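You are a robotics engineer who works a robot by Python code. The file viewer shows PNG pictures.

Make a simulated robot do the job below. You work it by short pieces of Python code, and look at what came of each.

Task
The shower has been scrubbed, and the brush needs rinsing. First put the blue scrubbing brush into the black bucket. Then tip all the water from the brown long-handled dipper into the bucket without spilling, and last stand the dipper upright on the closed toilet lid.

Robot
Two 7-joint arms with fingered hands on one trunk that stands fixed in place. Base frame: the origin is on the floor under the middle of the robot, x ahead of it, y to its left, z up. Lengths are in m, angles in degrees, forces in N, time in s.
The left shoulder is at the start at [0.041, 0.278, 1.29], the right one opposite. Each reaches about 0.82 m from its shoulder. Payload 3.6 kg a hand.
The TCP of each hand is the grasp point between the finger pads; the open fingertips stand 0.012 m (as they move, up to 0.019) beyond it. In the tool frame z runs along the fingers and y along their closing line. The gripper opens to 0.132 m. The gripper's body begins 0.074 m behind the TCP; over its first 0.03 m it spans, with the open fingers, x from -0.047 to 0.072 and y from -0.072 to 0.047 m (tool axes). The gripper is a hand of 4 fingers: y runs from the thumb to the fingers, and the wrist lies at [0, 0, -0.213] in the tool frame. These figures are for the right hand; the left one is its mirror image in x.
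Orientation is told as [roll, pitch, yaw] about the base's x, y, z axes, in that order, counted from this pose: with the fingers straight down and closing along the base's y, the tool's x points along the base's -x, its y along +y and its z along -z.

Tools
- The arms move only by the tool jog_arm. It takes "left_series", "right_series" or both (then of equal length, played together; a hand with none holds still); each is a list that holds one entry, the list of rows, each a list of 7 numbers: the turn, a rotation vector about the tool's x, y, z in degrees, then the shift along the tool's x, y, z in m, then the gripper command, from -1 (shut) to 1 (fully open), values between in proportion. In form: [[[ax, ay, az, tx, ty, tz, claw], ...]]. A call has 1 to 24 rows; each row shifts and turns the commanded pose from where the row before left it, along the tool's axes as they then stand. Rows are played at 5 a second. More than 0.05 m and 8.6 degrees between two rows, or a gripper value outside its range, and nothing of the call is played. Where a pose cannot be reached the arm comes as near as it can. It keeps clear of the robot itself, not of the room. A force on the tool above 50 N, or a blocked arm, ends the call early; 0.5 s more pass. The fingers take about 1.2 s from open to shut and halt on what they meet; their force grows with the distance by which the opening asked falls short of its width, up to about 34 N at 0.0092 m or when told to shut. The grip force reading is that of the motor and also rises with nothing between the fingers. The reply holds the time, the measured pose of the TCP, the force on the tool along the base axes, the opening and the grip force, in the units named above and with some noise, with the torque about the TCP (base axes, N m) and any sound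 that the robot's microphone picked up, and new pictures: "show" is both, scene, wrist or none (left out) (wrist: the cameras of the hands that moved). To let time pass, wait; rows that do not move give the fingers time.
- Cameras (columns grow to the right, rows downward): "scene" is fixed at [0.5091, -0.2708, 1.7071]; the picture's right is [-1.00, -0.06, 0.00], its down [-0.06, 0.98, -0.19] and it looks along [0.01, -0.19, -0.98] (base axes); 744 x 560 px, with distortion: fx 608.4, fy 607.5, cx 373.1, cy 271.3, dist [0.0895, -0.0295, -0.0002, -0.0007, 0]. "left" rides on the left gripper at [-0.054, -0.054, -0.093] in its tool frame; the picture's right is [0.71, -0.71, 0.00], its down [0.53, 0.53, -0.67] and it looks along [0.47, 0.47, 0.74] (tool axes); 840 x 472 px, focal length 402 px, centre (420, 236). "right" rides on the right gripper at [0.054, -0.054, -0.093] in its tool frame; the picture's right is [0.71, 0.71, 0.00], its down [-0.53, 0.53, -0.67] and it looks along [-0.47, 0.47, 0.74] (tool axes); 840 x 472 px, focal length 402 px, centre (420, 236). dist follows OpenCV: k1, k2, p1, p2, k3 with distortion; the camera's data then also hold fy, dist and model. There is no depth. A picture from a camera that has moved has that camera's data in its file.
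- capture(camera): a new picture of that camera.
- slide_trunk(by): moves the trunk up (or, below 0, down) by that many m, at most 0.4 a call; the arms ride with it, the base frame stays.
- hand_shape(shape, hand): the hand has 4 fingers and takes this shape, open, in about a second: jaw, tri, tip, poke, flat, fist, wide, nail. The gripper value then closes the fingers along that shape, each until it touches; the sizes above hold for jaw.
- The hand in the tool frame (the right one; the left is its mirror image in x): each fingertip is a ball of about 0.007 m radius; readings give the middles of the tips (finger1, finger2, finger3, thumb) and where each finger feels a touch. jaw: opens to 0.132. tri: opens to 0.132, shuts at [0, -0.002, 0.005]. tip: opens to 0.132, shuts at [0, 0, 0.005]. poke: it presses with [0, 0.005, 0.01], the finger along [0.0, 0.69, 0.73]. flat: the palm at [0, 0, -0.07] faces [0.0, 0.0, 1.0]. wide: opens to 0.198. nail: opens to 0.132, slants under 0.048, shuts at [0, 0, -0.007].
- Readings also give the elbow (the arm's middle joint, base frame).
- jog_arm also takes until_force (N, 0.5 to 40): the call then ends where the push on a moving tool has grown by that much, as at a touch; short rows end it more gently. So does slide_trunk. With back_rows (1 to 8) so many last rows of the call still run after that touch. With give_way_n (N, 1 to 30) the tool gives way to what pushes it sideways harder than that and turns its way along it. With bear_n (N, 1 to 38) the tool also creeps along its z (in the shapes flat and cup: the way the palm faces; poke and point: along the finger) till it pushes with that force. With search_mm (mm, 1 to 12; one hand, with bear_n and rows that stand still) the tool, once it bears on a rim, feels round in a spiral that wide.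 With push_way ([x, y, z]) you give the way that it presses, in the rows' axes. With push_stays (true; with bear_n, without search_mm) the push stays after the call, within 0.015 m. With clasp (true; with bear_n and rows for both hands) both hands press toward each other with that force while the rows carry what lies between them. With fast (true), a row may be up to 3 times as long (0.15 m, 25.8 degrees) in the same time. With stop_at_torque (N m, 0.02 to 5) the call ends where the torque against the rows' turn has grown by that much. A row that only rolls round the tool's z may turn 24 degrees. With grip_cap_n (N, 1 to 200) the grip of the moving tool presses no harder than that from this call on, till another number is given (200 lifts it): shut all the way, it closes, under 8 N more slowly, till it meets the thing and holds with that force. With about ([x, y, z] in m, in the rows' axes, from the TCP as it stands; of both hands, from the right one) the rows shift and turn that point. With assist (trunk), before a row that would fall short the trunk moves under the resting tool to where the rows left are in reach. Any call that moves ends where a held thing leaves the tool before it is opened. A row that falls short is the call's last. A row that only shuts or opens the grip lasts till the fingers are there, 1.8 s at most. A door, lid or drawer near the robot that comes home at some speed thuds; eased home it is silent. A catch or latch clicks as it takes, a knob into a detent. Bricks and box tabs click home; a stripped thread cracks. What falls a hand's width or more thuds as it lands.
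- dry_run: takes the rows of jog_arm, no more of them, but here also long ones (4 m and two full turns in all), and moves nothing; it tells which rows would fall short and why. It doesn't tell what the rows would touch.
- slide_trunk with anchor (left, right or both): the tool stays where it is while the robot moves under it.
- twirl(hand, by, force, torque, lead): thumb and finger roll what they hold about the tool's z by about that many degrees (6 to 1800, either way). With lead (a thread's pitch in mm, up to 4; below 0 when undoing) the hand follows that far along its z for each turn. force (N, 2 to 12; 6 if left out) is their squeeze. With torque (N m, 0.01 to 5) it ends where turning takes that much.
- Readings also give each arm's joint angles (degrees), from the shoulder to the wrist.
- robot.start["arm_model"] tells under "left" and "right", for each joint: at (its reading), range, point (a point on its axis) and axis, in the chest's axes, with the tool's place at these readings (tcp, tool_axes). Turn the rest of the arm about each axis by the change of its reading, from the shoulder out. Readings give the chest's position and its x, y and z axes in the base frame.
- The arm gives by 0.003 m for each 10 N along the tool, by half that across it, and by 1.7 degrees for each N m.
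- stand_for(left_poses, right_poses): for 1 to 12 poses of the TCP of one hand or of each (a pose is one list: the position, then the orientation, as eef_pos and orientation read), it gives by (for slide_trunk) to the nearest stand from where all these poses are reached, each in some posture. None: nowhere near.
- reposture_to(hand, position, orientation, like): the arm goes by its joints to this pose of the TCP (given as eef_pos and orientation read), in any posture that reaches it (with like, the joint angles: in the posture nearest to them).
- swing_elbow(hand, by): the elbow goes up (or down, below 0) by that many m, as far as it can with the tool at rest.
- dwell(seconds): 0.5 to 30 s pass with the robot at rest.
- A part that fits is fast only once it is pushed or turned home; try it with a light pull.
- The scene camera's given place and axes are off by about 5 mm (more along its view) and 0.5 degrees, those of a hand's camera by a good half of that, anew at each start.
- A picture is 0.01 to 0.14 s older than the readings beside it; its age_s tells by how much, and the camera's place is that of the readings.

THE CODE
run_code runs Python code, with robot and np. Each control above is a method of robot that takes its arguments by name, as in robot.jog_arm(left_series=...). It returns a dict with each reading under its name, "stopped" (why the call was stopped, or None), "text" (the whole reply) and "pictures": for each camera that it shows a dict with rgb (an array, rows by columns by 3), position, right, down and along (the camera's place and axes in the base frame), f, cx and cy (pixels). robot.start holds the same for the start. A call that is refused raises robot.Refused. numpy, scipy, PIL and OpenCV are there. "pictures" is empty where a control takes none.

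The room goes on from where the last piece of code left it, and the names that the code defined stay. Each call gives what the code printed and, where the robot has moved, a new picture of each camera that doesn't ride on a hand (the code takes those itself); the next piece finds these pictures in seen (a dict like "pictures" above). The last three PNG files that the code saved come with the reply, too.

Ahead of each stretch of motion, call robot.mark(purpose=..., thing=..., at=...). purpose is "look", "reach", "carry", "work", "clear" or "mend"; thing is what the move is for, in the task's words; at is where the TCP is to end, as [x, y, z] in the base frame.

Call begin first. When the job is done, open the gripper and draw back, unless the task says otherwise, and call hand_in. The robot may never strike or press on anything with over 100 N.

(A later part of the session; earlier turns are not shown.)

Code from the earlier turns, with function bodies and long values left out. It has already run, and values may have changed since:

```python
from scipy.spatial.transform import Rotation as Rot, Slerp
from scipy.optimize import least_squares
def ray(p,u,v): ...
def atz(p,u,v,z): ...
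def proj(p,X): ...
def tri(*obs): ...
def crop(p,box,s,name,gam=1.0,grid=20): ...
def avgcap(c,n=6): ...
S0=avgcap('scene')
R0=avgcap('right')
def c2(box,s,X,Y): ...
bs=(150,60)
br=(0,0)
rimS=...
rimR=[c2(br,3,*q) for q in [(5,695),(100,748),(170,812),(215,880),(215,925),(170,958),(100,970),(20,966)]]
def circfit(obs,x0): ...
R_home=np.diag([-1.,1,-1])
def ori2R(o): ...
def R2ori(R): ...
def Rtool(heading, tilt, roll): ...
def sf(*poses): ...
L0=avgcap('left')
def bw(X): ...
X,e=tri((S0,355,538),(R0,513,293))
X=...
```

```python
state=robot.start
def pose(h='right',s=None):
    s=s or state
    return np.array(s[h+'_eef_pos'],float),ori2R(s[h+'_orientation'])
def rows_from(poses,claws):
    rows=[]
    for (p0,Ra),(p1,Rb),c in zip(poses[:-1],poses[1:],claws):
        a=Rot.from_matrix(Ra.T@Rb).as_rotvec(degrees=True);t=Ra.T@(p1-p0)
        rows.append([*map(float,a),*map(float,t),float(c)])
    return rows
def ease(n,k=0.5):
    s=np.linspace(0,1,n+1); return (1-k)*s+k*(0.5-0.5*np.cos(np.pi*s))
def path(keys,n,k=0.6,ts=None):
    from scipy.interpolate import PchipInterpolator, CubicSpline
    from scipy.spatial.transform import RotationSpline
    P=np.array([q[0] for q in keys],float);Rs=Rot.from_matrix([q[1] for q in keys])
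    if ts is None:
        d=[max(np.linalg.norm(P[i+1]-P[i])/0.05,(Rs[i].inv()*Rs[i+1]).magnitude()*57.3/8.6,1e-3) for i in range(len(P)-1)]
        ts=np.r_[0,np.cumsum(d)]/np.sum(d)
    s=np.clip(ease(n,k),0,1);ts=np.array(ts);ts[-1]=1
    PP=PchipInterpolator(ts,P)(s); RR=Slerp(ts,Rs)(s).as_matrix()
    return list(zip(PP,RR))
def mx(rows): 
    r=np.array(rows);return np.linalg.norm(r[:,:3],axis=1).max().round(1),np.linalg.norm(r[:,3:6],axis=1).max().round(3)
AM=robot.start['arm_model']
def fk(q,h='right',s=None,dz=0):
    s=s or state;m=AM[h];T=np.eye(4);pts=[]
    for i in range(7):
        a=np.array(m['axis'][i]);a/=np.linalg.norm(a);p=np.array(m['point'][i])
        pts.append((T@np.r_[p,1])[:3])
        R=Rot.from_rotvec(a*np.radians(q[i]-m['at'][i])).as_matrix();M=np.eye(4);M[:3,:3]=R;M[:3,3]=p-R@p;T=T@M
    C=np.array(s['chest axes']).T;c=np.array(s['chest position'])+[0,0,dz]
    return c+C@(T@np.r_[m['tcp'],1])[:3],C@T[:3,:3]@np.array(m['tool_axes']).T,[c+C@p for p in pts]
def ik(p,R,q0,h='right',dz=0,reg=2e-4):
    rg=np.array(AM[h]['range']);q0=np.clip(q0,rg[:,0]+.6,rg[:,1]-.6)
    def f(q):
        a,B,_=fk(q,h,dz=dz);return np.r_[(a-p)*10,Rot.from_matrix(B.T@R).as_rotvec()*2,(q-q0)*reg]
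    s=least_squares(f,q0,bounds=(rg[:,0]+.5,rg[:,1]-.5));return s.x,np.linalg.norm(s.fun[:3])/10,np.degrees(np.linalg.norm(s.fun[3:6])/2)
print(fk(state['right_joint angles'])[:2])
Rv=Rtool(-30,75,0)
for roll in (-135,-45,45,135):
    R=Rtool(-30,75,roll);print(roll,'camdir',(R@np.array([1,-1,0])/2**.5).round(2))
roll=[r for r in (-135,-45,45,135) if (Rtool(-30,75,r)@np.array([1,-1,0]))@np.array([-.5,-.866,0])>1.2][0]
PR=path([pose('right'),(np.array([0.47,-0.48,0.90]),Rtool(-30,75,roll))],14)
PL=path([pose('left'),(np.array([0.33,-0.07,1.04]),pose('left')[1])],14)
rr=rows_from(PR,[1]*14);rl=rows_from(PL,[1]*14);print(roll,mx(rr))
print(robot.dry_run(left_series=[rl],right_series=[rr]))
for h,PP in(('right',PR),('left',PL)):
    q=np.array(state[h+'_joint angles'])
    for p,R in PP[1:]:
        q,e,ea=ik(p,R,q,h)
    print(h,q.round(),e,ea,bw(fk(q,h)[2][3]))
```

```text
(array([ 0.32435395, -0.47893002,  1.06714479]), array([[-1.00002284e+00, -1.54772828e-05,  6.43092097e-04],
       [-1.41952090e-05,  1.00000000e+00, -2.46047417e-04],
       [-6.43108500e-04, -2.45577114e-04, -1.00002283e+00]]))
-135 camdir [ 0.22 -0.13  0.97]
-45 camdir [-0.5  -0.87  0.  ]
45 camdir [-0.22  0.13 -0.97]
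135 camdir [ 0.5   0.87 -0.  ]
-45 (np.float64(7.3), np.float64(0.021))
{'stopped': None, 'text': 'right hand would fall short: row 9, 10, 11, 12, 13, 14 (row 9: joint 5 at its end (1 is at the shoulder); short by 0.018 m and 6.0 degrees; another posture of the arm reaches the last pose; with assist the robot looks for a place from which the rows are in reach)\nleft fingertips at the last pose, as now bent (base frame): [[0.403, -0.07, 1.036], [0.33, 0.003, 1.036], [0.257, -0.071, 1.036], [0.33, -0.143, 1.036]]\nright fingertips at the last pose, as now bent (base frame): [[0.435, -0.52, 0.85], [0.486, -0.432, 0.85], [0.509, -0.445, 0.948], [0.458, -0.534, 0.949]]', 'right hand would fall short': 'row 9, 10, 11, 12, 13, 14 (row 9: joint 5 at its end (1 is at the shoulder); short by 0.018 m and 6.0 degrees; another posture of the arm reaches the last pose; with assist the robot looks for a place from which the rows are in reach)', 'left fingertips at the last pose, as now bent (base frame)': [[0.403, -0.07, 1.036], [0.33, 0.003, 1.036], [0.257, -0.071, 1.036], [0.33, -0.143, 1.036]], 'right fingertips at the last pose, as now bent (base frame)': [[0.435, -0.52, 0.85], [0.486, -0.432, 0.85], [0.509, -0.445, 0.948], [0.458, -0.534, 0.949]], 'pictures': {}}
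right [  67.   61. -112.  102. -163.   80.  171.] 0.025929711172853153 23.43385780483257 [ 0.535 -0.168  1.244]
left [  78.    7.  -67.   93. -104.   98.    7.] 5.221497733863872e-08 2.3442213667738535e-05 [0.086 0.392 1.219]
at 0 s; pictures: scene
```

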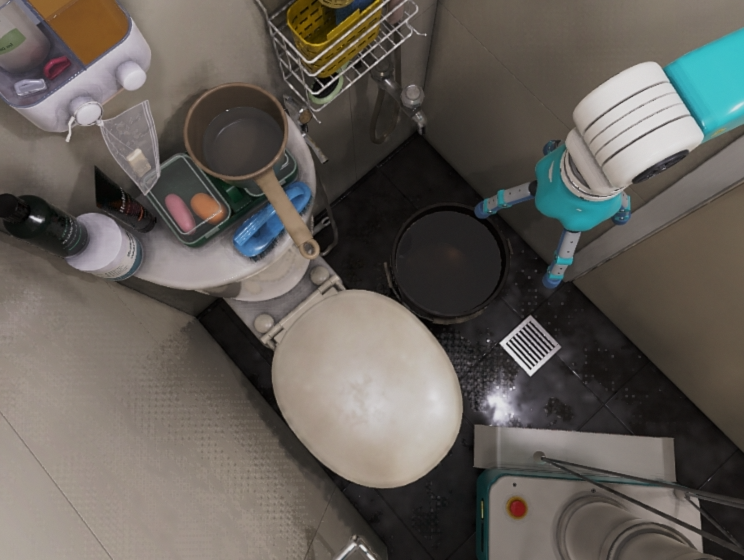

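```python
def sim(PP,h='right',q=None,dz=0,every=3):
    q=np.array(state[h+'_joint angles']) if q is None else q
    for i,(p,R) in enumerate(PP[1:]):
        d=dz[i] if np.ndim(dz) else dz
        q,e,ea=ik(p,R,q,h,dz=d)
        if i%every==every-1 or i==len(PP)-2: print(i+1,q.round(),round(e,4),round(ea,1),'elbow bw',bw(fk(q,h,dz=d)[2][3]))
    return q
def dr(**k):
    try: t=robot.dry_run(**k)['text']
    except robot.Refused as e: t='REFUSED '+str(e)
    return '\n'.join(l for l in t.split('\n') if 'fingertips at' not in l)
V1=(np.array([0.51,-0.45,1.01]),Rtool(-8,65,-135))
N=20
PR=path([pose('right'),V1],N,k=0.4)
PL=path([pose('left'),(np.array([0.33,-0.07,1.04]),pose('left')[1])],N)
rr=rows_from(PR,[1]*N);rl=rows_from(PL,[1]*N);print(mx(rr))
print(dr(left_series=[rl],right_series=[rr]))
q=sim(PR)
q=sim([V1]*9,q=q,dz=np.linspace(-.05,-.4,8),every=1)
```

```text
(np.float64(8.3), np.float64(0.012))
right hand would fall short: row 15, 16, 17, 18, 19, 20 (row 15: joint 5 at its end (1 is at the shoulder); short by 0.009 m and 6.0 degrees; another posture of the arm reaches the last pose; with assist the robot looks for a place from which the rows are in reach)
3 [  14.   84.  -12.  120. -103.   96.  113.] 0.0 0.0 elbow bw [ 0.476 -0.357  1.249]
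6 [  21.   81.  -21.  124. -117.   96.  102.] 0.0 0.0 elbow bw [ 0.486 -0.339  1.237]
9 [  24.   79.  -30.  127. -135.   92.   88.] 0.0 0.0 elbow bw [ 0.491 -0.327  1.227]
12 [  24.   79.  -39.  128. -153.   83.   74.] 0.0 0.0 elbow bw [ 0.49  -0.327  1.221]
15 [  25.   80.  -45.  124. -163.   68.   61.] 0.0037 2.9 elbow bw [ 0.49  -0.33   1.228]
18 [   3.   14.   20.  118. -163.   61.  -40.] 0.004 3.3 elbow bw [ 0.301 -0.215  0.977]
20 [   6.    6.   24.  115. -162.   58.  -58.] 0.0 0.0 elbow bw [ 0.287 -0.177  0.972]
1 [  10.    9.   26.  120. -163.   68.  -55.] 0.0 0.0 elbow bw [ 0.312 -0.169  0.929]
2 [  15.   12.   27.  124. -163.   77.  -52.] 0.0 0.0 elbow bw [ 0.344 -0.16   0.891]
3 [  21.   16.   28.  126. -162.   87.  -49.] 0.0 0.0 elbow bw [ 0.379 -0.148  0.861]
4 [  29.   20.   28.  126. -161.   95.  -47.] 0.0 0.0 elbow bw [ 0.416 -0.134  0.839]
5 [  36.   25.   29.  125. -160.  103.  -45.] 0.0 0.0 elbow bw [ 0.45  -0.12   0.824]
6 [  45.   29.   28.  123. -159.  109.  -43.] 0.0 0.0 elbow bw [ 0.479 -0.106  0.816]
7 [  53.   33.   27.  118. -159.  114.  -42.] 0.0 0.0 elbow bw [ 0.501 -0.094  0.812]
8 [  59.   43.   21.  113. -151.  114.  -35.] 0.0 0.0 elbow bw [ 0.524 -0.118  0.814]
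at 0 s; pictures: scene
```

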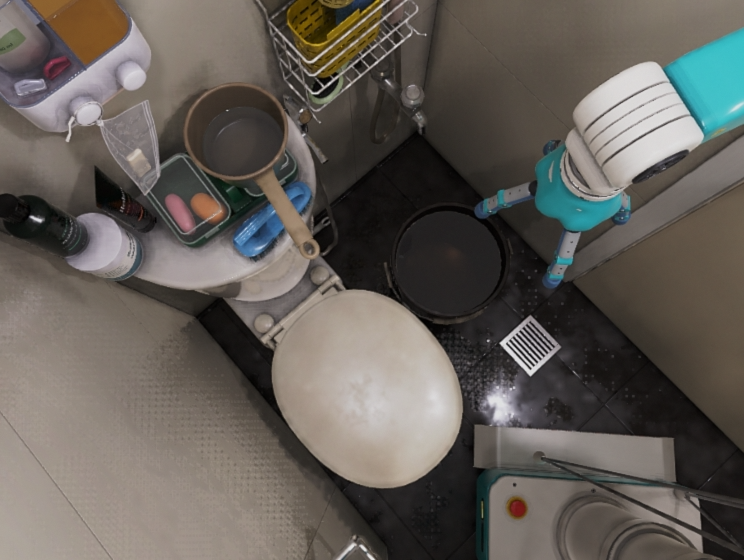

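```python
def ik_swivel(p,R,sw,dz=0,branch=-1,q0=None):
    # sw: elbow swivel, 0 = out to the right and level, + = up
    Wp=p-0.213*R[:,2]
    sh=fk(state['right_joint angles'],dz=dz)[2][1]
    ax=(Wp-sh)/np.linalg.norm(Wp-sh);e1=np.cross(ax,[0,0,1.]);e1/=np.linalg.norm(e1);e2=np.cross(e1,ax)
    nrm=-np.sin(np.radians(sw))*e1+np.cos(np.radians(sw))*e2;dirn=np.cos(np.radians(sw))*e1+np.sin(np.radians(sw))*e2
    def f(q):
        a,B,pts=fk(q,dz=dz);e=pts[3]-sh;e=e-ax*(e@ax);e/=np.linalg.norm(e)
        return np.r_[(a-p)*10,Rot.from_matrix(B.T@R).as_rotvec()*2,(e-dirn)*.2]
    s=least_squares(f,q0 if q0 is not None else [40,70,-40,80,30 if branch<0 else -100,60*branch,0])
    q=s.x.copy()
    if q[5]*branch<0: q[4]+=180;q[5]*=-1;q[6]+=180
    q=(q+180)%360-180
    return q,np.linalg.norm(s.fun[:3])/10
V1=(np.array([0.49,-0.47,0.95]),Rtool(-35,70,-45))
q0=np.array(state['right_joint angles'])
for sw in (0,-30):
    q1,e=ik_swivel(*V1,sw);print(sw,q1.round(),e)
    for s in np.linspace(0,1,9):
        a,B,pts=fk(q0+(q1-q0)*s);print('  ',a.round(3),B[:,2].round(2),'elb',bw(pts[3]))
    sim([V1]*9,q=q1,dz=np.linspace(-.05,-.4,8),every=2)
```

```text
0 [ 24.  63. -57. 108. -18. -78. -28.] 7.163252735438452e-11
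   [ 0.324 -0.479  1.067] [ 0. -0. -1.] elb [ 0.462 -0.378  1.262]
   [ 0.367 -0.4    1.049] [ 0.17  0.36 -0.92] elb [ 0.465 -0.371  1.244]
   [ 0.41  -0.337  1.059] [ 0.34  0.62 -0.71] elb [ 0.468 -0.363  1.226]
   [ 0.456 -0.304  1.08 ] [ 0.54  0.71 -0.45] elb [ 0.471 -0.353  1.209]
   [ 0.501 -0.306  1.094] [ 0.74  0.63 -0.22] elb [ 0.473 -0.342  1.193]
   [ 0.535 -0.336  1.086] [ 0.91  0.41 -0.11] elb [ 0.475 -0.33   1.177]
   [ 0.55  -0.381  1.052] [ 0.99  0.09 -0.12] elb [ 0.477 -0.316  1.163]
   [ 0.535 -0.429  1.002] [ 0.95 -0.24 -0.22] elb [ 0.478 -0.302  1.15 ]
   [ 0.49 -0.47  0.95] [ 0.77 -0.54 -0.34] elb [ 0.479 -0.286  1.138]
2 [ 28.  72. -51. 122.  -5. -84. -34.] 0.0 0.0 elbow bw [ 0.496 -0.301  1.093]
4 [ 35.  81. -43. 130.  10. -89. -41.] 0.0 0.0 elbow bw [ 0.505 -0.308  1.05 ]
6 [ 45.  87. -35. 131.  27. -92. -49.] 0.0 0.0 elbow bw [ 0.506 -0.308  0.998]
8 [ 58.  87. -30. 125.  39. -97. -60.] 0.0 0.0 elbow bw [ 0.509 -0.294  0.931]
-30 [  6.  45. -27. 107. -27. -69. -51.] 2.620635606375443e-12
   [ 0.324 -0.479  1.067] [ 0. -0. -1.] elb [ 0.462 -0.378  1.262]
   [ 0.368 -0.402  1.051] [ 0.19  0.37 -0.91] elb [ 0.461 -0.374  1.232]
   [ 0.414 -0.342  1.066] [ 0.38  0.63 -0.68] elb [ 0.458 -0.368  1.203]
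   [ 0.459 -0.314  1.095] [ 0.59  0.72 -0.37] elb [ 0.454 -0.361  1.175]
   [ 0.501 -0.322  1.118] [ 0.78  0.62 -0.1 ] elb [ 0.447 -0.351  1.147]
   [ 0.533 -0.359  1.117] [0.93 0.36 0.05] elb [ 0.438 -0.34   1.121]
   [ 0.546 -0.407  1.085] [1.   0.03 0.04] elb [ 0.428 -0.327  1.096]
   [ 0.532 -0.448  1.025] [ 0.95 -0.29 -0.11] elb [ 0.416 -0.313  1.073]
   [ 0.49 -0.47  0.95] [ 0.77 -0.54 -0.34] elb [ 0.402 -0.297  1.052]
2 [  9.  52. -21. 121. -14. -80. -61.] 0.0 0.0 elbow bw [ 0.433 -0.303  0.984]
4 [ 17.  57. -13. 128.  -0. -91. -69.] 0.0 0.0 elbow bw [ 0.467 -0.292  0.922]
6 [  30.   62.   -7.  130.   13. -102.  -76.] 0.0 0.0 elbow bw [ 0.501 -0.265  0.869]
8 [  47.   64.   -4.  124.   22. -110.  -83.] 0.0 0.0 elbow bw [ 0.526 -0.231  0.828]
at 0 s; pictures: none, as the robot has not moved
```

```python
def show(r,h='right'):
    global state
    state={**state,**{k:v for k,v in r.items() if k!='pictures'}}
    print('t',r.get('time'),'stopped:',r.get('stopped'))
    for k in ('eef_pos','orientation','force','ft_torque','width','finger_force','joint angles'): print(' ',k,r.get(h+'_'+k),end=';')
    print('\n  elbows bw R',bw(state['right_elbow']),'L',bw(state['left_elbow']),'chest',state['chest position'])
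    known=('time','left_','right_','trunk','chest')
    for l in r['text'].split('\n'):
        if not l.startswith(known) or 'touch' in l or 'short' in l: print('  >',l)
q1,e=ik_swivel(*V1,0)
robot.mark(purpose='reach',thing='blue scrubbing brush',at=[0.49,-0.47,0.95])
r=robot.reposture_to(hand='right',position=list(map(float,V1[0])),orientation=list(map(float,R2ori(V1[1]))),like=list(map(float,q1)))
show(r)
R1=avgcap('right');S1=avgcap('scene')
crop(R1,(0,0,840,472),1.8,'a.png',0.9,40)
```

```text
t 5.2 stopped: None
  eef_pos [0.4912, -0.4695, 0.9501];  orientation [-63.0, -41.7, 36.2];  force [-0.4, 0.2, 0.3];  ft_torque [0.02, 0.01, -0.02];  width 0.1318;  finger_force 0.1;  joint angles [22.1, 62.5, -55.1, 109.0, -18.1, -78.3, -29.0];
  elbows bw R [ 0.477 -0.291  1.132] L [0.052 0.439 1.234] chest [0.0006, -0.0004, 1.2752]
at 5 s; pictures: scene, a.png
```

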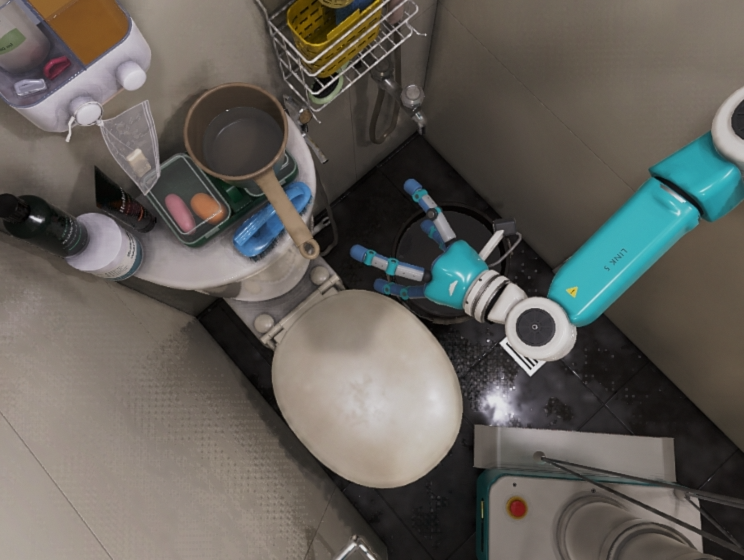

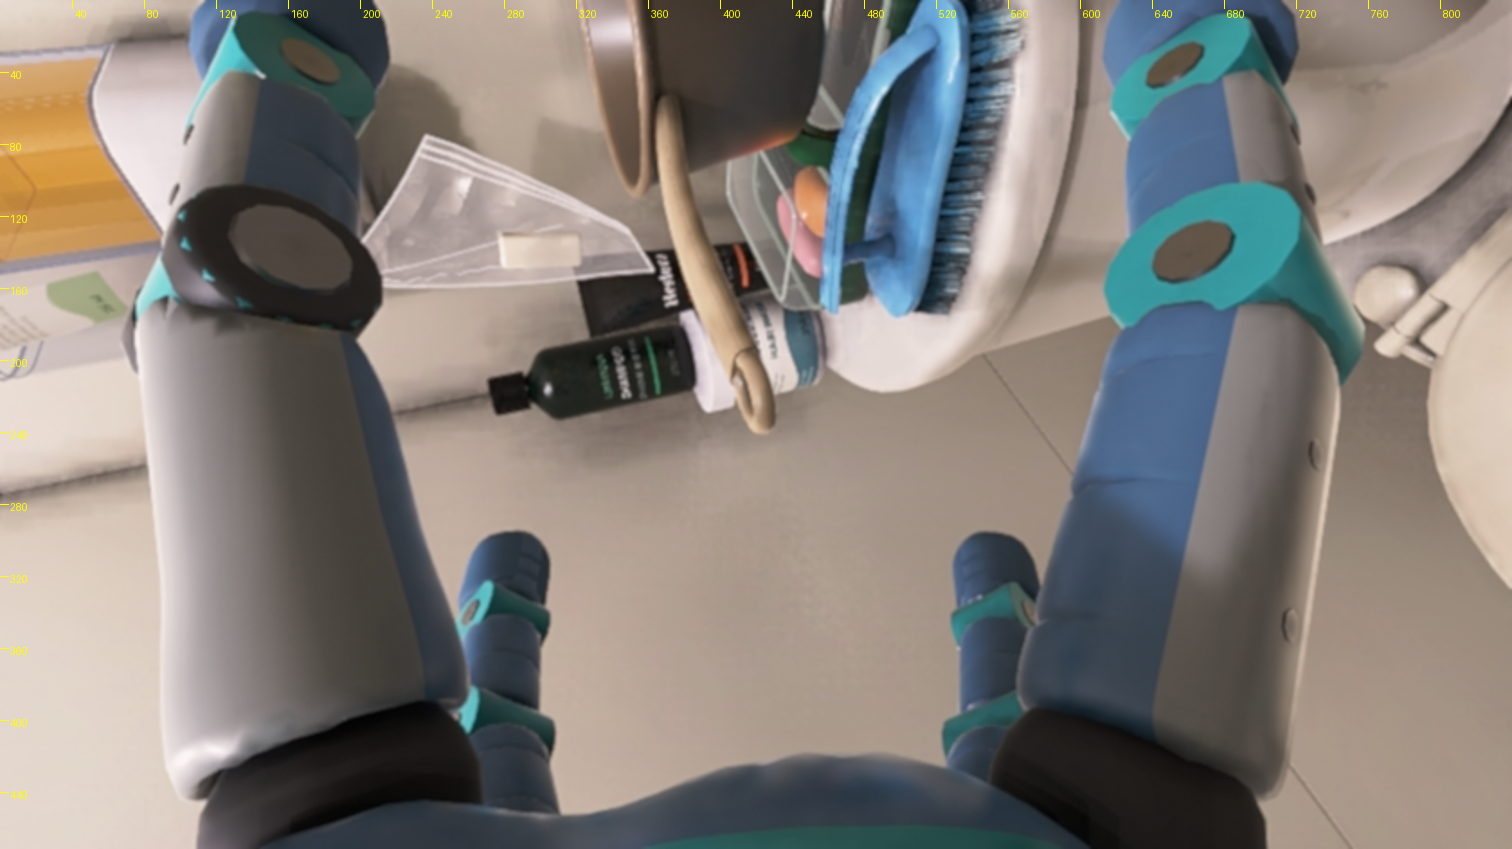

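```python
st1=dict(state)
crop(R1,(310,0,610,260),4.5,'a.png',0.9,20)
crop(S1,(330,160,560,370),5,'b.png',0.8,20)
crop(S1,(70,80,250,260),6,'c.png',0.8,20)
p,R=pose();tips=np.array(state['right_fingertips'])@R.T+p;print(proj(S1,tips).round(1))
p,R=pose(s=robot.start);tips=np.array(robot.start['right_fingertips'])@R.T+p;print(proj(S0,tips).round(1))
```

```text
[[424.8 219.7]
 [378.4 276.8]
 [356.8 245.4]
 [408.7 180.7]]
[[615.9 212.1]
 [548.6 273.6]
 [482.8 206. ]
 [549.2 146.4]]
at 5 s; pictures: a.png, b.png, c.png
```

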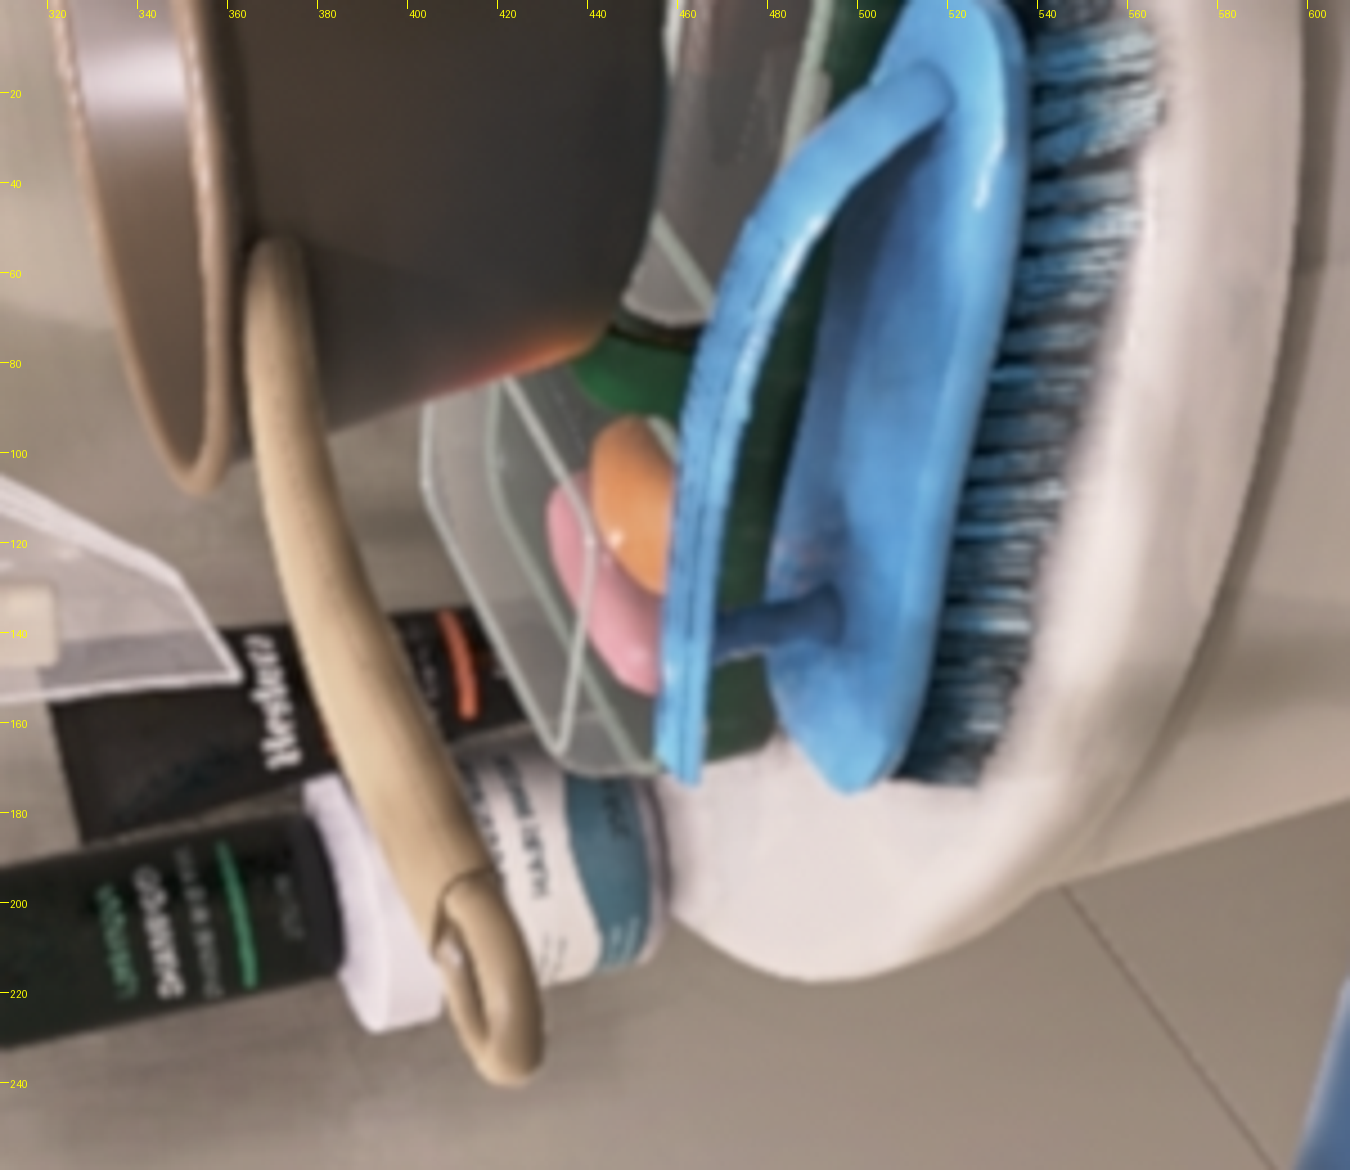

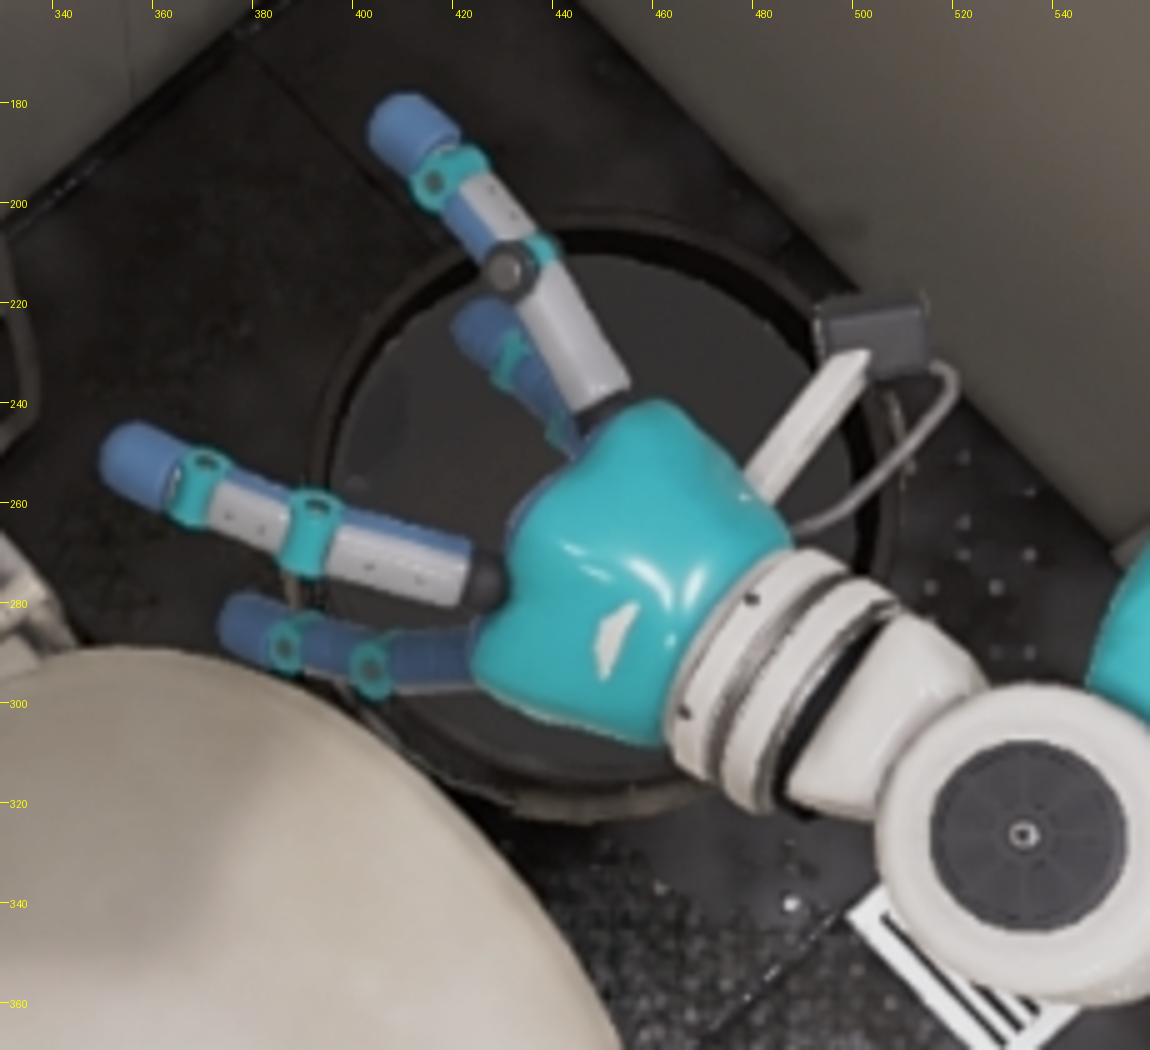

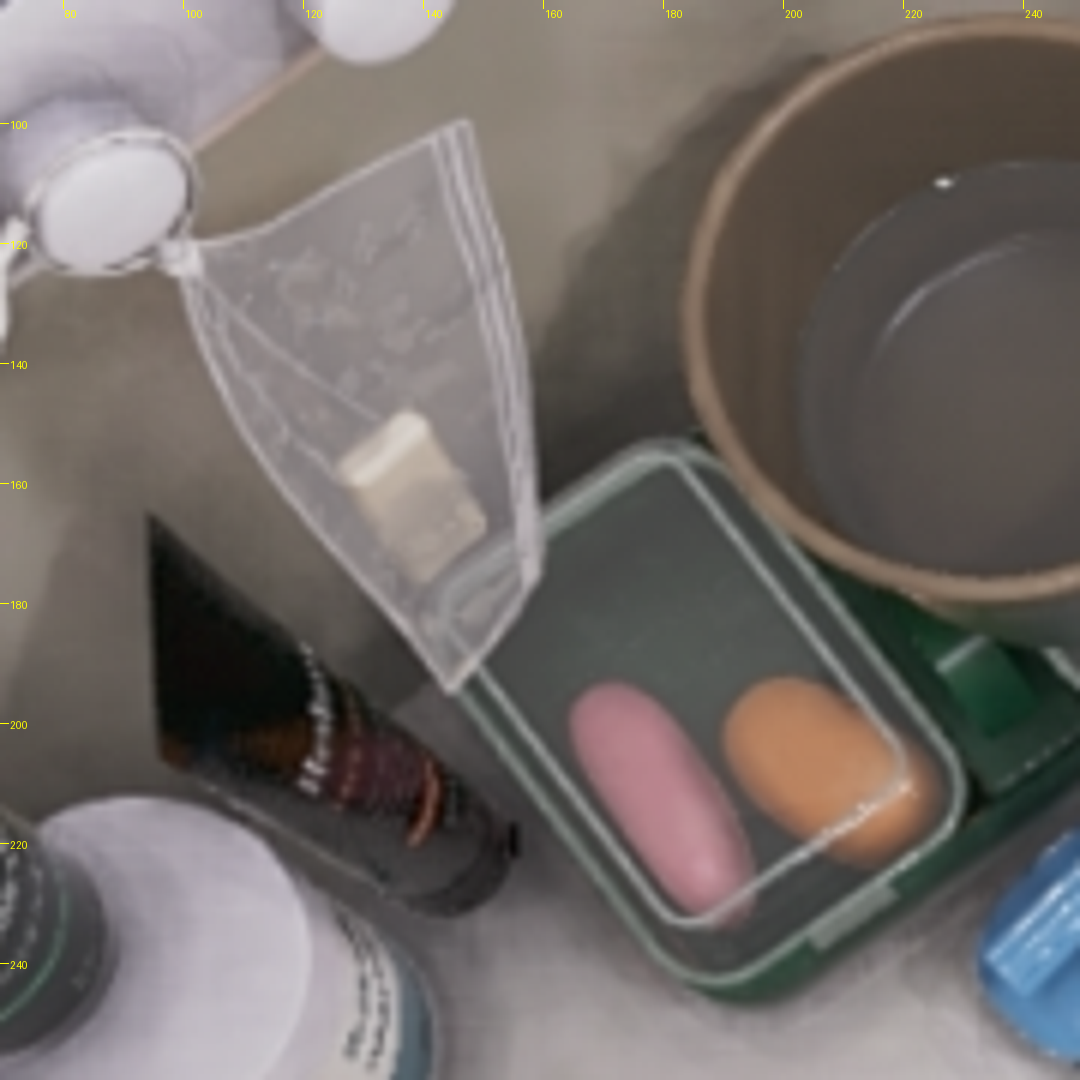

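```python
crop(S0,(460,120,650,300),5,'a.png',0.8,20)
crop(R1,(720,100,840,260),6,'b.png',1,20)
crop(S1,(220,160,330,270),9,'c.png',1,10)
```

```text
at 5 s; pictures: a.png, b.png, c.png
```

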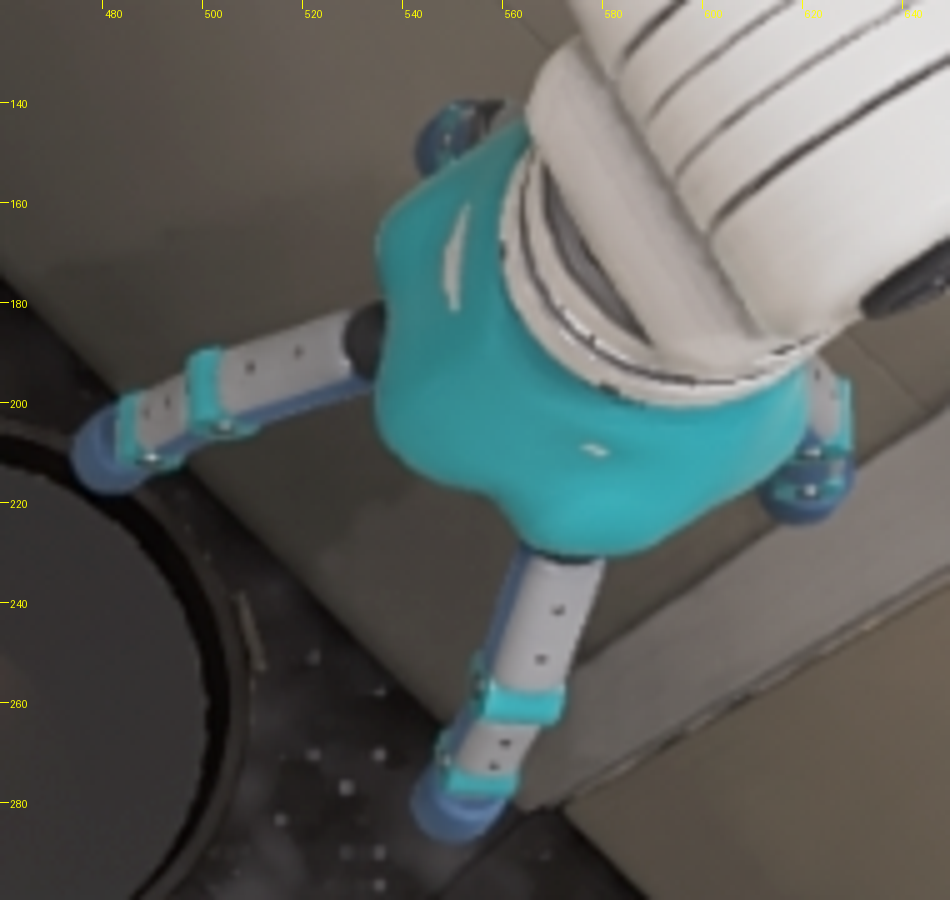

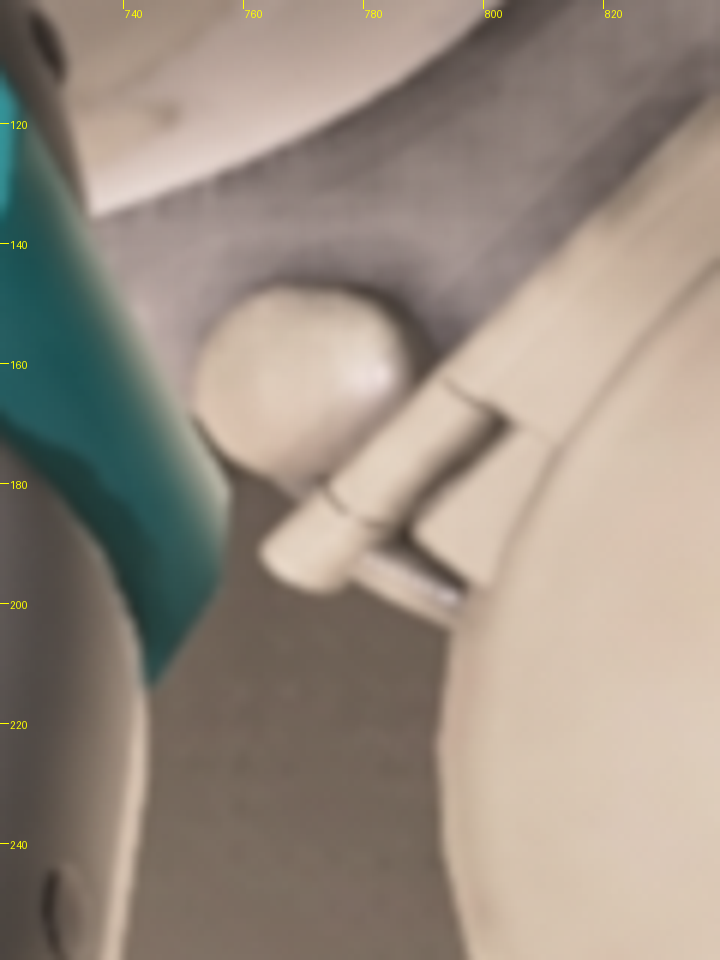

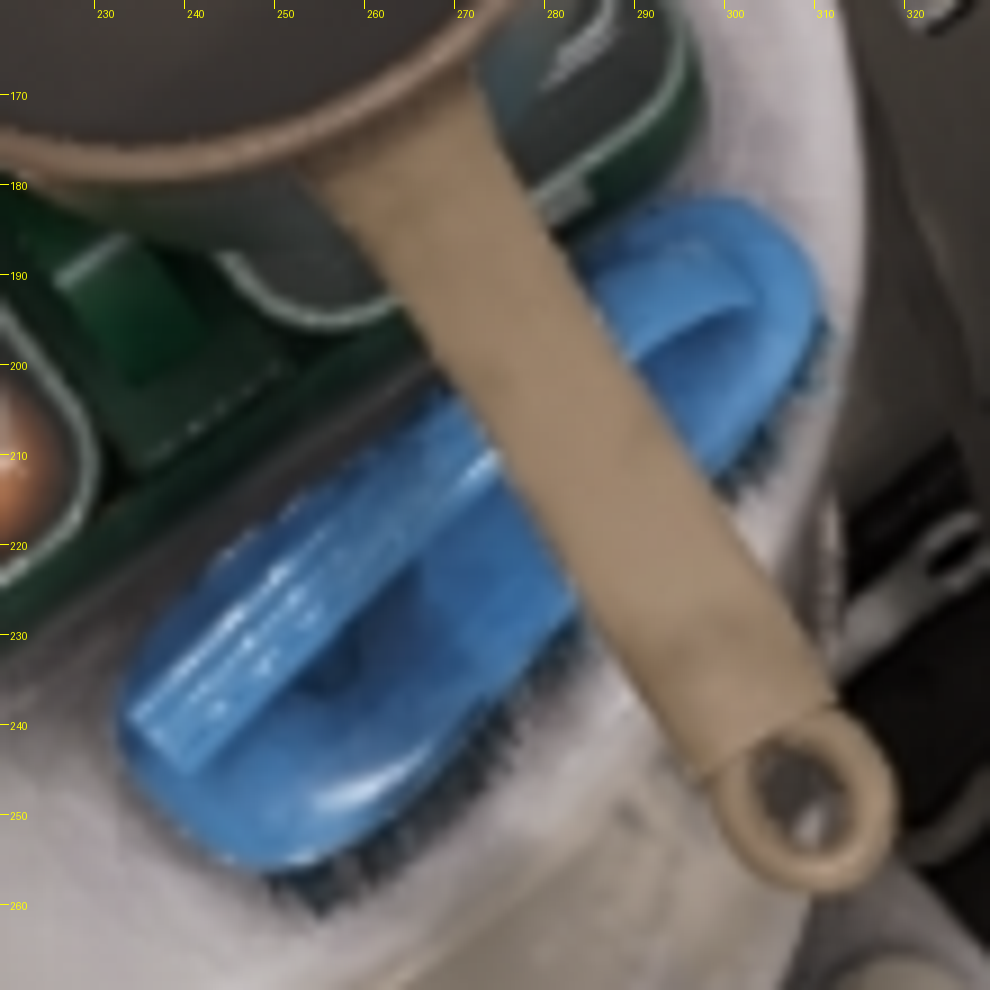

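```python
def adj(p,x):
    B=np.array([p['right'],p['down'],p['along']]).T
    u,_,vt=np.linalg.svd(B);B=u@vt
    B2=B@Rot.from_rotvec(x[3:6]).as_matrix();q=dict(p)
    q['position']=p['position']+B@x[:3];q['right'],q['down'],q['along']=B2.T;return q
views={'S':S0,'R0':R0,'R1':R1}
obs={
'bag1':{'S':(144.7,194.5),'R1':(363.3,150.3)},
'bag2':{'S':(147,99.5),'R1':(236.5,75)},
'bag3':{'S':(159,175.5),'R1':(349,127.5),'R0':(49,348)},
'tube':{'S':(96.5,206),'R1':(327,187)},
'cap2':{'S':(263.5,322.8),'R0':(298,149.5),'R1':(770,162.5)},
'cap1':{'S':(319.3,275),'R0':(281,73.5)},
'hinge':{'S':(262,340.5),'R1':(768,194),'R0':(313,163)},
'boxLF':{'S':(183,233),'R1':(433,166)},
'boxRF':{'S':(220.5,211),'R1':(441,118)},
'ring':{'S':(309,248.5),'R1':(415,217)},
'hR':{'S':(312.3,238.3),'R1':(418,192)},
'hL':{'S':(297,246),'R1':(406,210)},
'barF':{'S':(240,245.5),'R1':(461,174)},
'barB':{'S':(233.5,239),'R1':(455,169)},
'post':{'S':(257,234),'R1':(495,137)},
'root':{'S':(303,192),'R1':(520,22)},
'junc':{'S':(271,167),'R1':(371,52),'R0':(65,264)},
'holder':{'S':(355,538),'R0':(513,293)},
}
def tipsW(s): p,R=pose(s=s);return np.array(s['right_fingertips'])@R.T+p
known=[('S',X,uv,2.) for X,uv in zip(tipsW(robot.start),[(620,216),(550.5,280),(481.5,210),(549.5,150)])]+[('S',X,uv,1.5) for X,uv in zip(tipsW(st1),[(426,225),(380,284.5),(356.5,252),(410,185.5)])]
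known+=[('R1',tipsW(st1)[1],(551,311),5.),('R1',tipsW(st1)[2],(284,311),5.)]
def bundle(verbose=True):
    global xs,xr,PT
    names=list(obs)
    X0=np.array([tri(*[(views[v],*uv) for v,uv in obs[n].items()])[0] for n in names])
    def f(x):
        V={k:adj(p,x[:6] if k[0]=='S' else x[6:12]) for k,p in views.items()}
        r=[x[:3]/0.005,x[3:6]/np.radians(.5),x[6:9]/0.002,x[9:12]/np.radians(.3)]
        for n,X in zip(names,x[12:].reshape(-1,3)):
            for v,uv in obs[n].items(): r.append((proj(V[v],X)[0]-uv)/1.2)
        for v,X,uv,s in known: r.append((proj(V[v],X)[0]-uv)/s)
        return np.concatenate(r)
    s=least_squares(f,np.r_[np.zeros(12),X0.ravel()],loss='soft_l1',x_scale=0.01)
    xs,xr=s.x[:6],s.x[6:12];PT=dict(zip(names,s.x[12:].reshape(-1,3)))
    print(xs[:3].round(4),np.degrees(xs[3:]).round(2),xr[:3].round(4),np.degrees(xr[3:]).round(2))
    if verbose:
      for n in names: print(n,PT[n].round(4),bw(PT[n]),[ (proj(adj(views[v],xs if v[0]=='S' else xr),PT[n])[0]-uv).round(1).tolist() for v,uv in obs[n].items()])
bundle()
Sc=adj(S0,xs);R0c=adj(R0,xr);R1c=adj(R1,xr)
rimR1=np.array([c2((310,0),4.5,*q) for q in [(62,10),(85,180),(125,350),(170,465),(198,485),(218,440),(215,300),(205,150),(192,10)]])
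print(circfit([(Sc,np.array(rimS)),(R0c,np.array(rimR)),(R1c,rimR1)],[0.715,-0.61,0.92,0.068]))
```

```text
[ 0.0009 -0.0009  0.0054] [ 0.49 -0.11  0.13] [0.0009 0.0009 0.0025] [ 0.1  -0.12  0.02]
bag1 [ 0.8345 -0.5226  0.9047] [0.96  0.221 0.905] [[-0.1, 0.8], [-0.2, -0.5]]
bag2 [ 0.8019 -0.6083  1.0133] [0.997 0.137 1.013] [[-0.1, 0.2], [-0.1, -0.1]]
bag3 [ 0.8136 -0.5462  0.9175] [0.962 0.189 0.918] [[0.1, 0.8], [0.2, -0.4], [-0.2, 0.3]]
tube [ 0.8735 -0.4904  0.9504] [0.964 0.271 0.95 ] [[0.0, -0.1], [0.0, 0.1]]
cap2 [ 0.753  -0.4111  0.4073] [0.823 0.242 0.407] [[-0.0, 0.0], [0.8, -0.2], [-0.3, -0.3]]
cap1 [ 0.6427 -0.5219  0.408 ] [0.824 0.085 0.408] [[-0.1, -0.3], [0.2, 0.0]]
hinge [ 0.7503 -0.3725  0.419 ] [0.794 0.267 0.419] [[0.0, 0.1], [-0.3, -0.3], [0.8, -0.3]]
boxLF [ 0.7997 -0.4894  0.8388] [0.912 0.219 0.839] [[0.0, 0.1], [-0.0, -0.1]]
boxRF [ 0.7499 -0.5308  0.8381] [0.906 0.155 0.838] [[0.1, -2.9], [0.3, 0.7]]
ring [ 0.6056 -0.4582  0.9206] [0.752 0.104 0.921] [[-0.0, -0.4], [0.1, 0.2]]
hR [ 0.6027 -0.4725  0.9167] [0.76  0.092 0.917] [[0.0, 0.2], [-0.0, -0.1]]
hL [ 0.6217 -0.462   0.9212] [0.766 0.113 0.921] [[-0.1, -1.5], [0.2, 0.4]]
barF [ 0.7152 -0.4757  0.8425] [0.842 0.169 0.842] [[-0.0, -0.6], [0.1, 0.3]]
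barB [ 0.7248 -0.4819  0.8437] [0.853 0.172 0.844] [[0.0, 1.2], [-0.3, -0.5]]
post [ 0.6988 -0.5014  0.812 ] [0.849 0.14  0.812] [[-0.0, -0.1], [0.0, 0.0]]
root [ 0.635  -0.5709  0.8123] [0.853 0.045 0.812] [[-0.1, 0.4], [-0.1, -0.1]]
junc [ 0.6666 -0.572   0.9123] [0.876 0.067 0.912] [[0.3, -0.7], [0.2, 0.6], [-0.2, -0.1]]
holder [ 0.525  -0.0668  0.7281] [0.419 0.324 0.728] [[0.4, 0.2], [-0.5, 0.0]]
(array([ 0.71604192, -0.61699823,  0.92232561,  0.06845655]), array([ 0.4, -0. , -0.4, -0.2, -0.2,  0. ,  0.1, -0.8,  0.2,  1.1,  0.5,
        0.9, -2.3, -1.9,  0.4,  0.9,  0.8,  1.2,  0.5, -0.6,  0.4, -1. ,
       -1.3, -1.2, -0.7, -0.2,  1.2,  0.6, -0.8]))
at 5 s; pictures: none, as the robot has not moved
```

```python
def W(b,w,z): return np.array([(b+w)/2**.5,(w-b)/2**.5,z])
def atplane(p,u,v,n,d):
    o,r=ray(p,u,v);n=np.array(n,float);return o+r*(d-o@n)/(r@n)
nb=np.array([1,-1,0])/2**.5
cR=lambda X,Y:c2((310,0),4.5,X,Y);cS=lambda X,Y:c2((220,160),9,X,Y)
print('bar edges in scene at z .842')
for q in [(130,715),(190,775),(250,590),(330,635),(400,440),(440,520),(470,400),(495,470)]: print(q,bw(atz(Sc,*cS(*q),0.842)))
print('plate outline z .806')
for q in [(117,720),(160,810),(260,870),(380,825),(490,695),(575,600),(715,470),(815,330),(790,235),(720,197),(620,230),(440,400),(300,495),(180,605)]: print(q,bw(atz(Sc,*cS(*q),0.806)))
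print('box front',[bw(atz(Sc,*cS(*q),0.80)) for q in [(5,640),(250,470),(420,360),(660,190)]])
print('bar top-back',[bw(atplane(R1c,*cR(*q),nb,0.854)) for q in [(657,740),(667,560),(682,420),(715,300),(760,200),(830,115)]])
print('bar bot-front',[bw(atplane(R1c,*cR(*q),nb,0.842)) for q in [(703,760),(715,600),(735,460),(770,330),(830,220),(900,150)]])
print('plate front lower edge',[bw(atplane(R1c,*cR(*q),nb,0.826)) for q in [(930,660),(955,520),(990,370),(1020,230)]])
print('plate front highlight',[bw(atplane(R1c,*cR(*q),nb,0.828)) for q in [(905,600),(935,450),(980,200)]])
print('plate back',[bw(atplane(R1c,*cR(*q),nb,0.872)) for q in [(770,600),(785,480),(820,340)]])
print('bristle bottom',[bw(atplane(R1c,*cR(*q),nb,0.826)) for q in [(1025,640),(1070,470),(1115,320)]], tri((Sc,*cS(320,915)),(R1c,*cR(985,770))))
print('dipper handle edges z .922')
EL=[atz(Sc,*cS(*q),0.921) for q in [(335,205),(400,305),(470,415),(575,600),(690,765)]];ER=[atz(Sc,*cS(*q),0.921) for q in [(475,95),(550,230),(640,365),(720,495),(830,690)]]
print([bw(x) for x in EL],[bw(x) for x in ER])
def vplane(A,B):
    d=B-A;n=np.array([-d[1],d[0],0]);n/=np.linalg.norm(n);return n,n@A
print('top-left',[bw(atplane(R1c,*cR(*q),*vplane(EL[1],EL[4]))) for q in [(247,350),(258,470),(285,600),(340,760),(390,870),(430,940)]])
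print('bot-right',[bw(atplane(R1c,*cR(*q),*vplane(ER[1],ER[4]))) for q in [(303,260),(322,400),(355,530),(400,640),(450,760),(490,860)]])
```

```text
bar edges in scene at z .842
(130, 715) [0.855 0.17  0.842]
(190, 775) [0.841 0.169 0.842]
(250, 590) [0.858 0.142 0.842]
(330, 635) [0.844 0.138 0.842]
(400, 440) [0.862 0.108 0.842]
(440, 520) [0.847 0.112 0.842]
(470, 400) [0.859 0.095 0.842]
(495, 470) [0.848 0.1   0.842]
plate outline z .806
(117, 720) [0.868 0.172 0.806]
(160, 810) [0.852 0.177 0.806]
(260, 870) [0.833 0.171 0.806]
(380, 825) [0.825 0.151 0.806]
(490, 695) [0.83  0.123 0.806]
(575, 600) [0.834 0.102 0.806]
(715, 470) [0.835 0.069 0.806]
(815, 330) [0.843 0.04  0.806]
(790, 235) [0.859 0.032 0.806]
(720, 197) [0.872 0.037 0.806]
(620, 230) [0.879 0.054 0.806]
(440, 400) [0.876 0.096 0.806]
(300, 495) [0.878 0.124 0.806]
(180, 605) [0.877 0.152 0.806]
box front [array([0.894, 0.178, 0.8  ]), array([0.89 , 0.128, 0.8  ]), array([0.886, 0.094, 0.8  ]), array([0.882, 0.043, 0.8  ])]
bar top-back [array([0.854, 0.167, 0.843]), array([0.854, 0.123, 0.847]), array([0.854, 0.095, 0.849]), array([0.854, 0.074, 0.846]), array([0.854, 0.058, 0.841]), array([0.854, 0.046, 0.831])]
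bar bot-front [array([0.842, 0.163, 0.839]), array([0.842, 0.124, 0.843]), array([0.842, 0.096, 0.844]), array([0.842, 0.073, 0.842]), array([0.842, 0.056, 0.835]), array([0.842, 0.047, 0.826])]
plate front lower edge [array([0.826, 0.133, 0.805]), array([0.826, 0.103, 0.809]), array([0.826, 0.075, 0.811]), array([0.826, 0.052, 0.813])]
plate front highlight [array([0.828, 0.12 , 0.813]), array([0.828, 0.09 , 0.815]), array([0.828, 0.048, 0.819])]
plate back [array([0.872, 0.152, 0.813]), array([0.872, 0.124, 0.815]), array([0.872, 0.095, 0.814])]
bristle bottom [array([0.826, 0.133, 0.785]), array([0.826, 0.097, 0.788]), array([0.826, 0.069, 0.79 ])] (array([ 0.70435003, -0.46632059,  0.78149678]), [0.0006, 0.0006])
dipper handle edges z .922
[array([0.868, 0.097, 0.921]), array([0.849, 0.1  , 0.921]), array([0.829, 0.103, 0.921]), array([0.797, 0.11 , 0.921]), array([0.767, 0.114, 0.921])] [array([0.867, 0.071, 0.921]), array([0.844, 0.076, 0.921]), array([0.819, 0.079, 0.921]), array([0.796, 0.084, 0.921]), array([0.762, 0.091, 0.921])]
top-left [array([0.89 , 0.093, 0.915]), array([0.862, 0.098, 0.92 ]), array([0.834, 0.103, 0.924]), array([0.802, 0.108, 0.924]), array([0.781, 0.111, 0.923]), array([0.769, 0.113, 0.921])]
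bot-right [array([0.875, 0.07 , 0.909]), array([0.844, 0.076, 0.914]), array([0.819, 0.08 , 0.917]), array([0.798, 0.084, 0.917]), array([0.777, 0.088, 0.916]), array([0.761, 0.091, 0.916])]
at 5 s; pictures: none, as the robot has not moved
```

```python
G=(W(0.857,0.102,0.843),Rtool(-34,82,-45))
for dz in (-0.1,-0.12,-0.14): print(dz,ik(*G,np.array(state['right_joint angles']),dz=dz))
robot.mark(purpose='reach',thing='blue scrubbing brush',at=[0.491,-0.47,0.83])
r=robot.slide_trunk(by=-0.12);show(r)
R2=avgcap('right');st2=dict(state)
def rotview(p,box,s,name,k=-1,gam=0.9):
    im=crop(p,box,s,name,gam); return im
crop(R2,(210,0,620,300),3.4,'a.png',0.9,20)
```

```text
-0.1 (array([ 44.77850689,  39.73399828, -61.53336645,  43.9325827 ,
       -33.84393364, -46.24459521, -12.98687194]), np.float64(2.8211278589927492e-05), np.float64(0.004259774519986698))
-0.12 (array([ 44.31047933,  42.87708116, -59.69114845,  50.34056161,
       -30.82350088, -48.09667681, -17.81900162]), np.float64(2.107856546194694e-05), np.float64(0.0029451739209219634))
-0.14 (array([ 44.18105738,  45.58393569, -58.24819697,  55.62053959,
       -27.94691585, -49.70013259, -21.88689475]), np.float64(1.679877078127508e-05), np.float64(0.002067741667155599))
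t 7.2 stopped: None
  eef_pos [0.4882, -0.4697, 0.8307];  orientation [-62.8, -41.6, 36.0];  force [-0.1, -0.9, 0.5];  ft_torque [0.02, 0.02, 0.0];  width 0.1318;  finger_force 0.1;  joint angles [12.1, 55.4, -38.4, 109.7, -22.6, -74.5, -40.7];
  elbows bw R [ 0.444 -0.301  0.97 ] L [0.059 0.448 1.145] chest [0.0053, -0.0003, 1.1544]
at 7 s; pictures: scene, a.png
```

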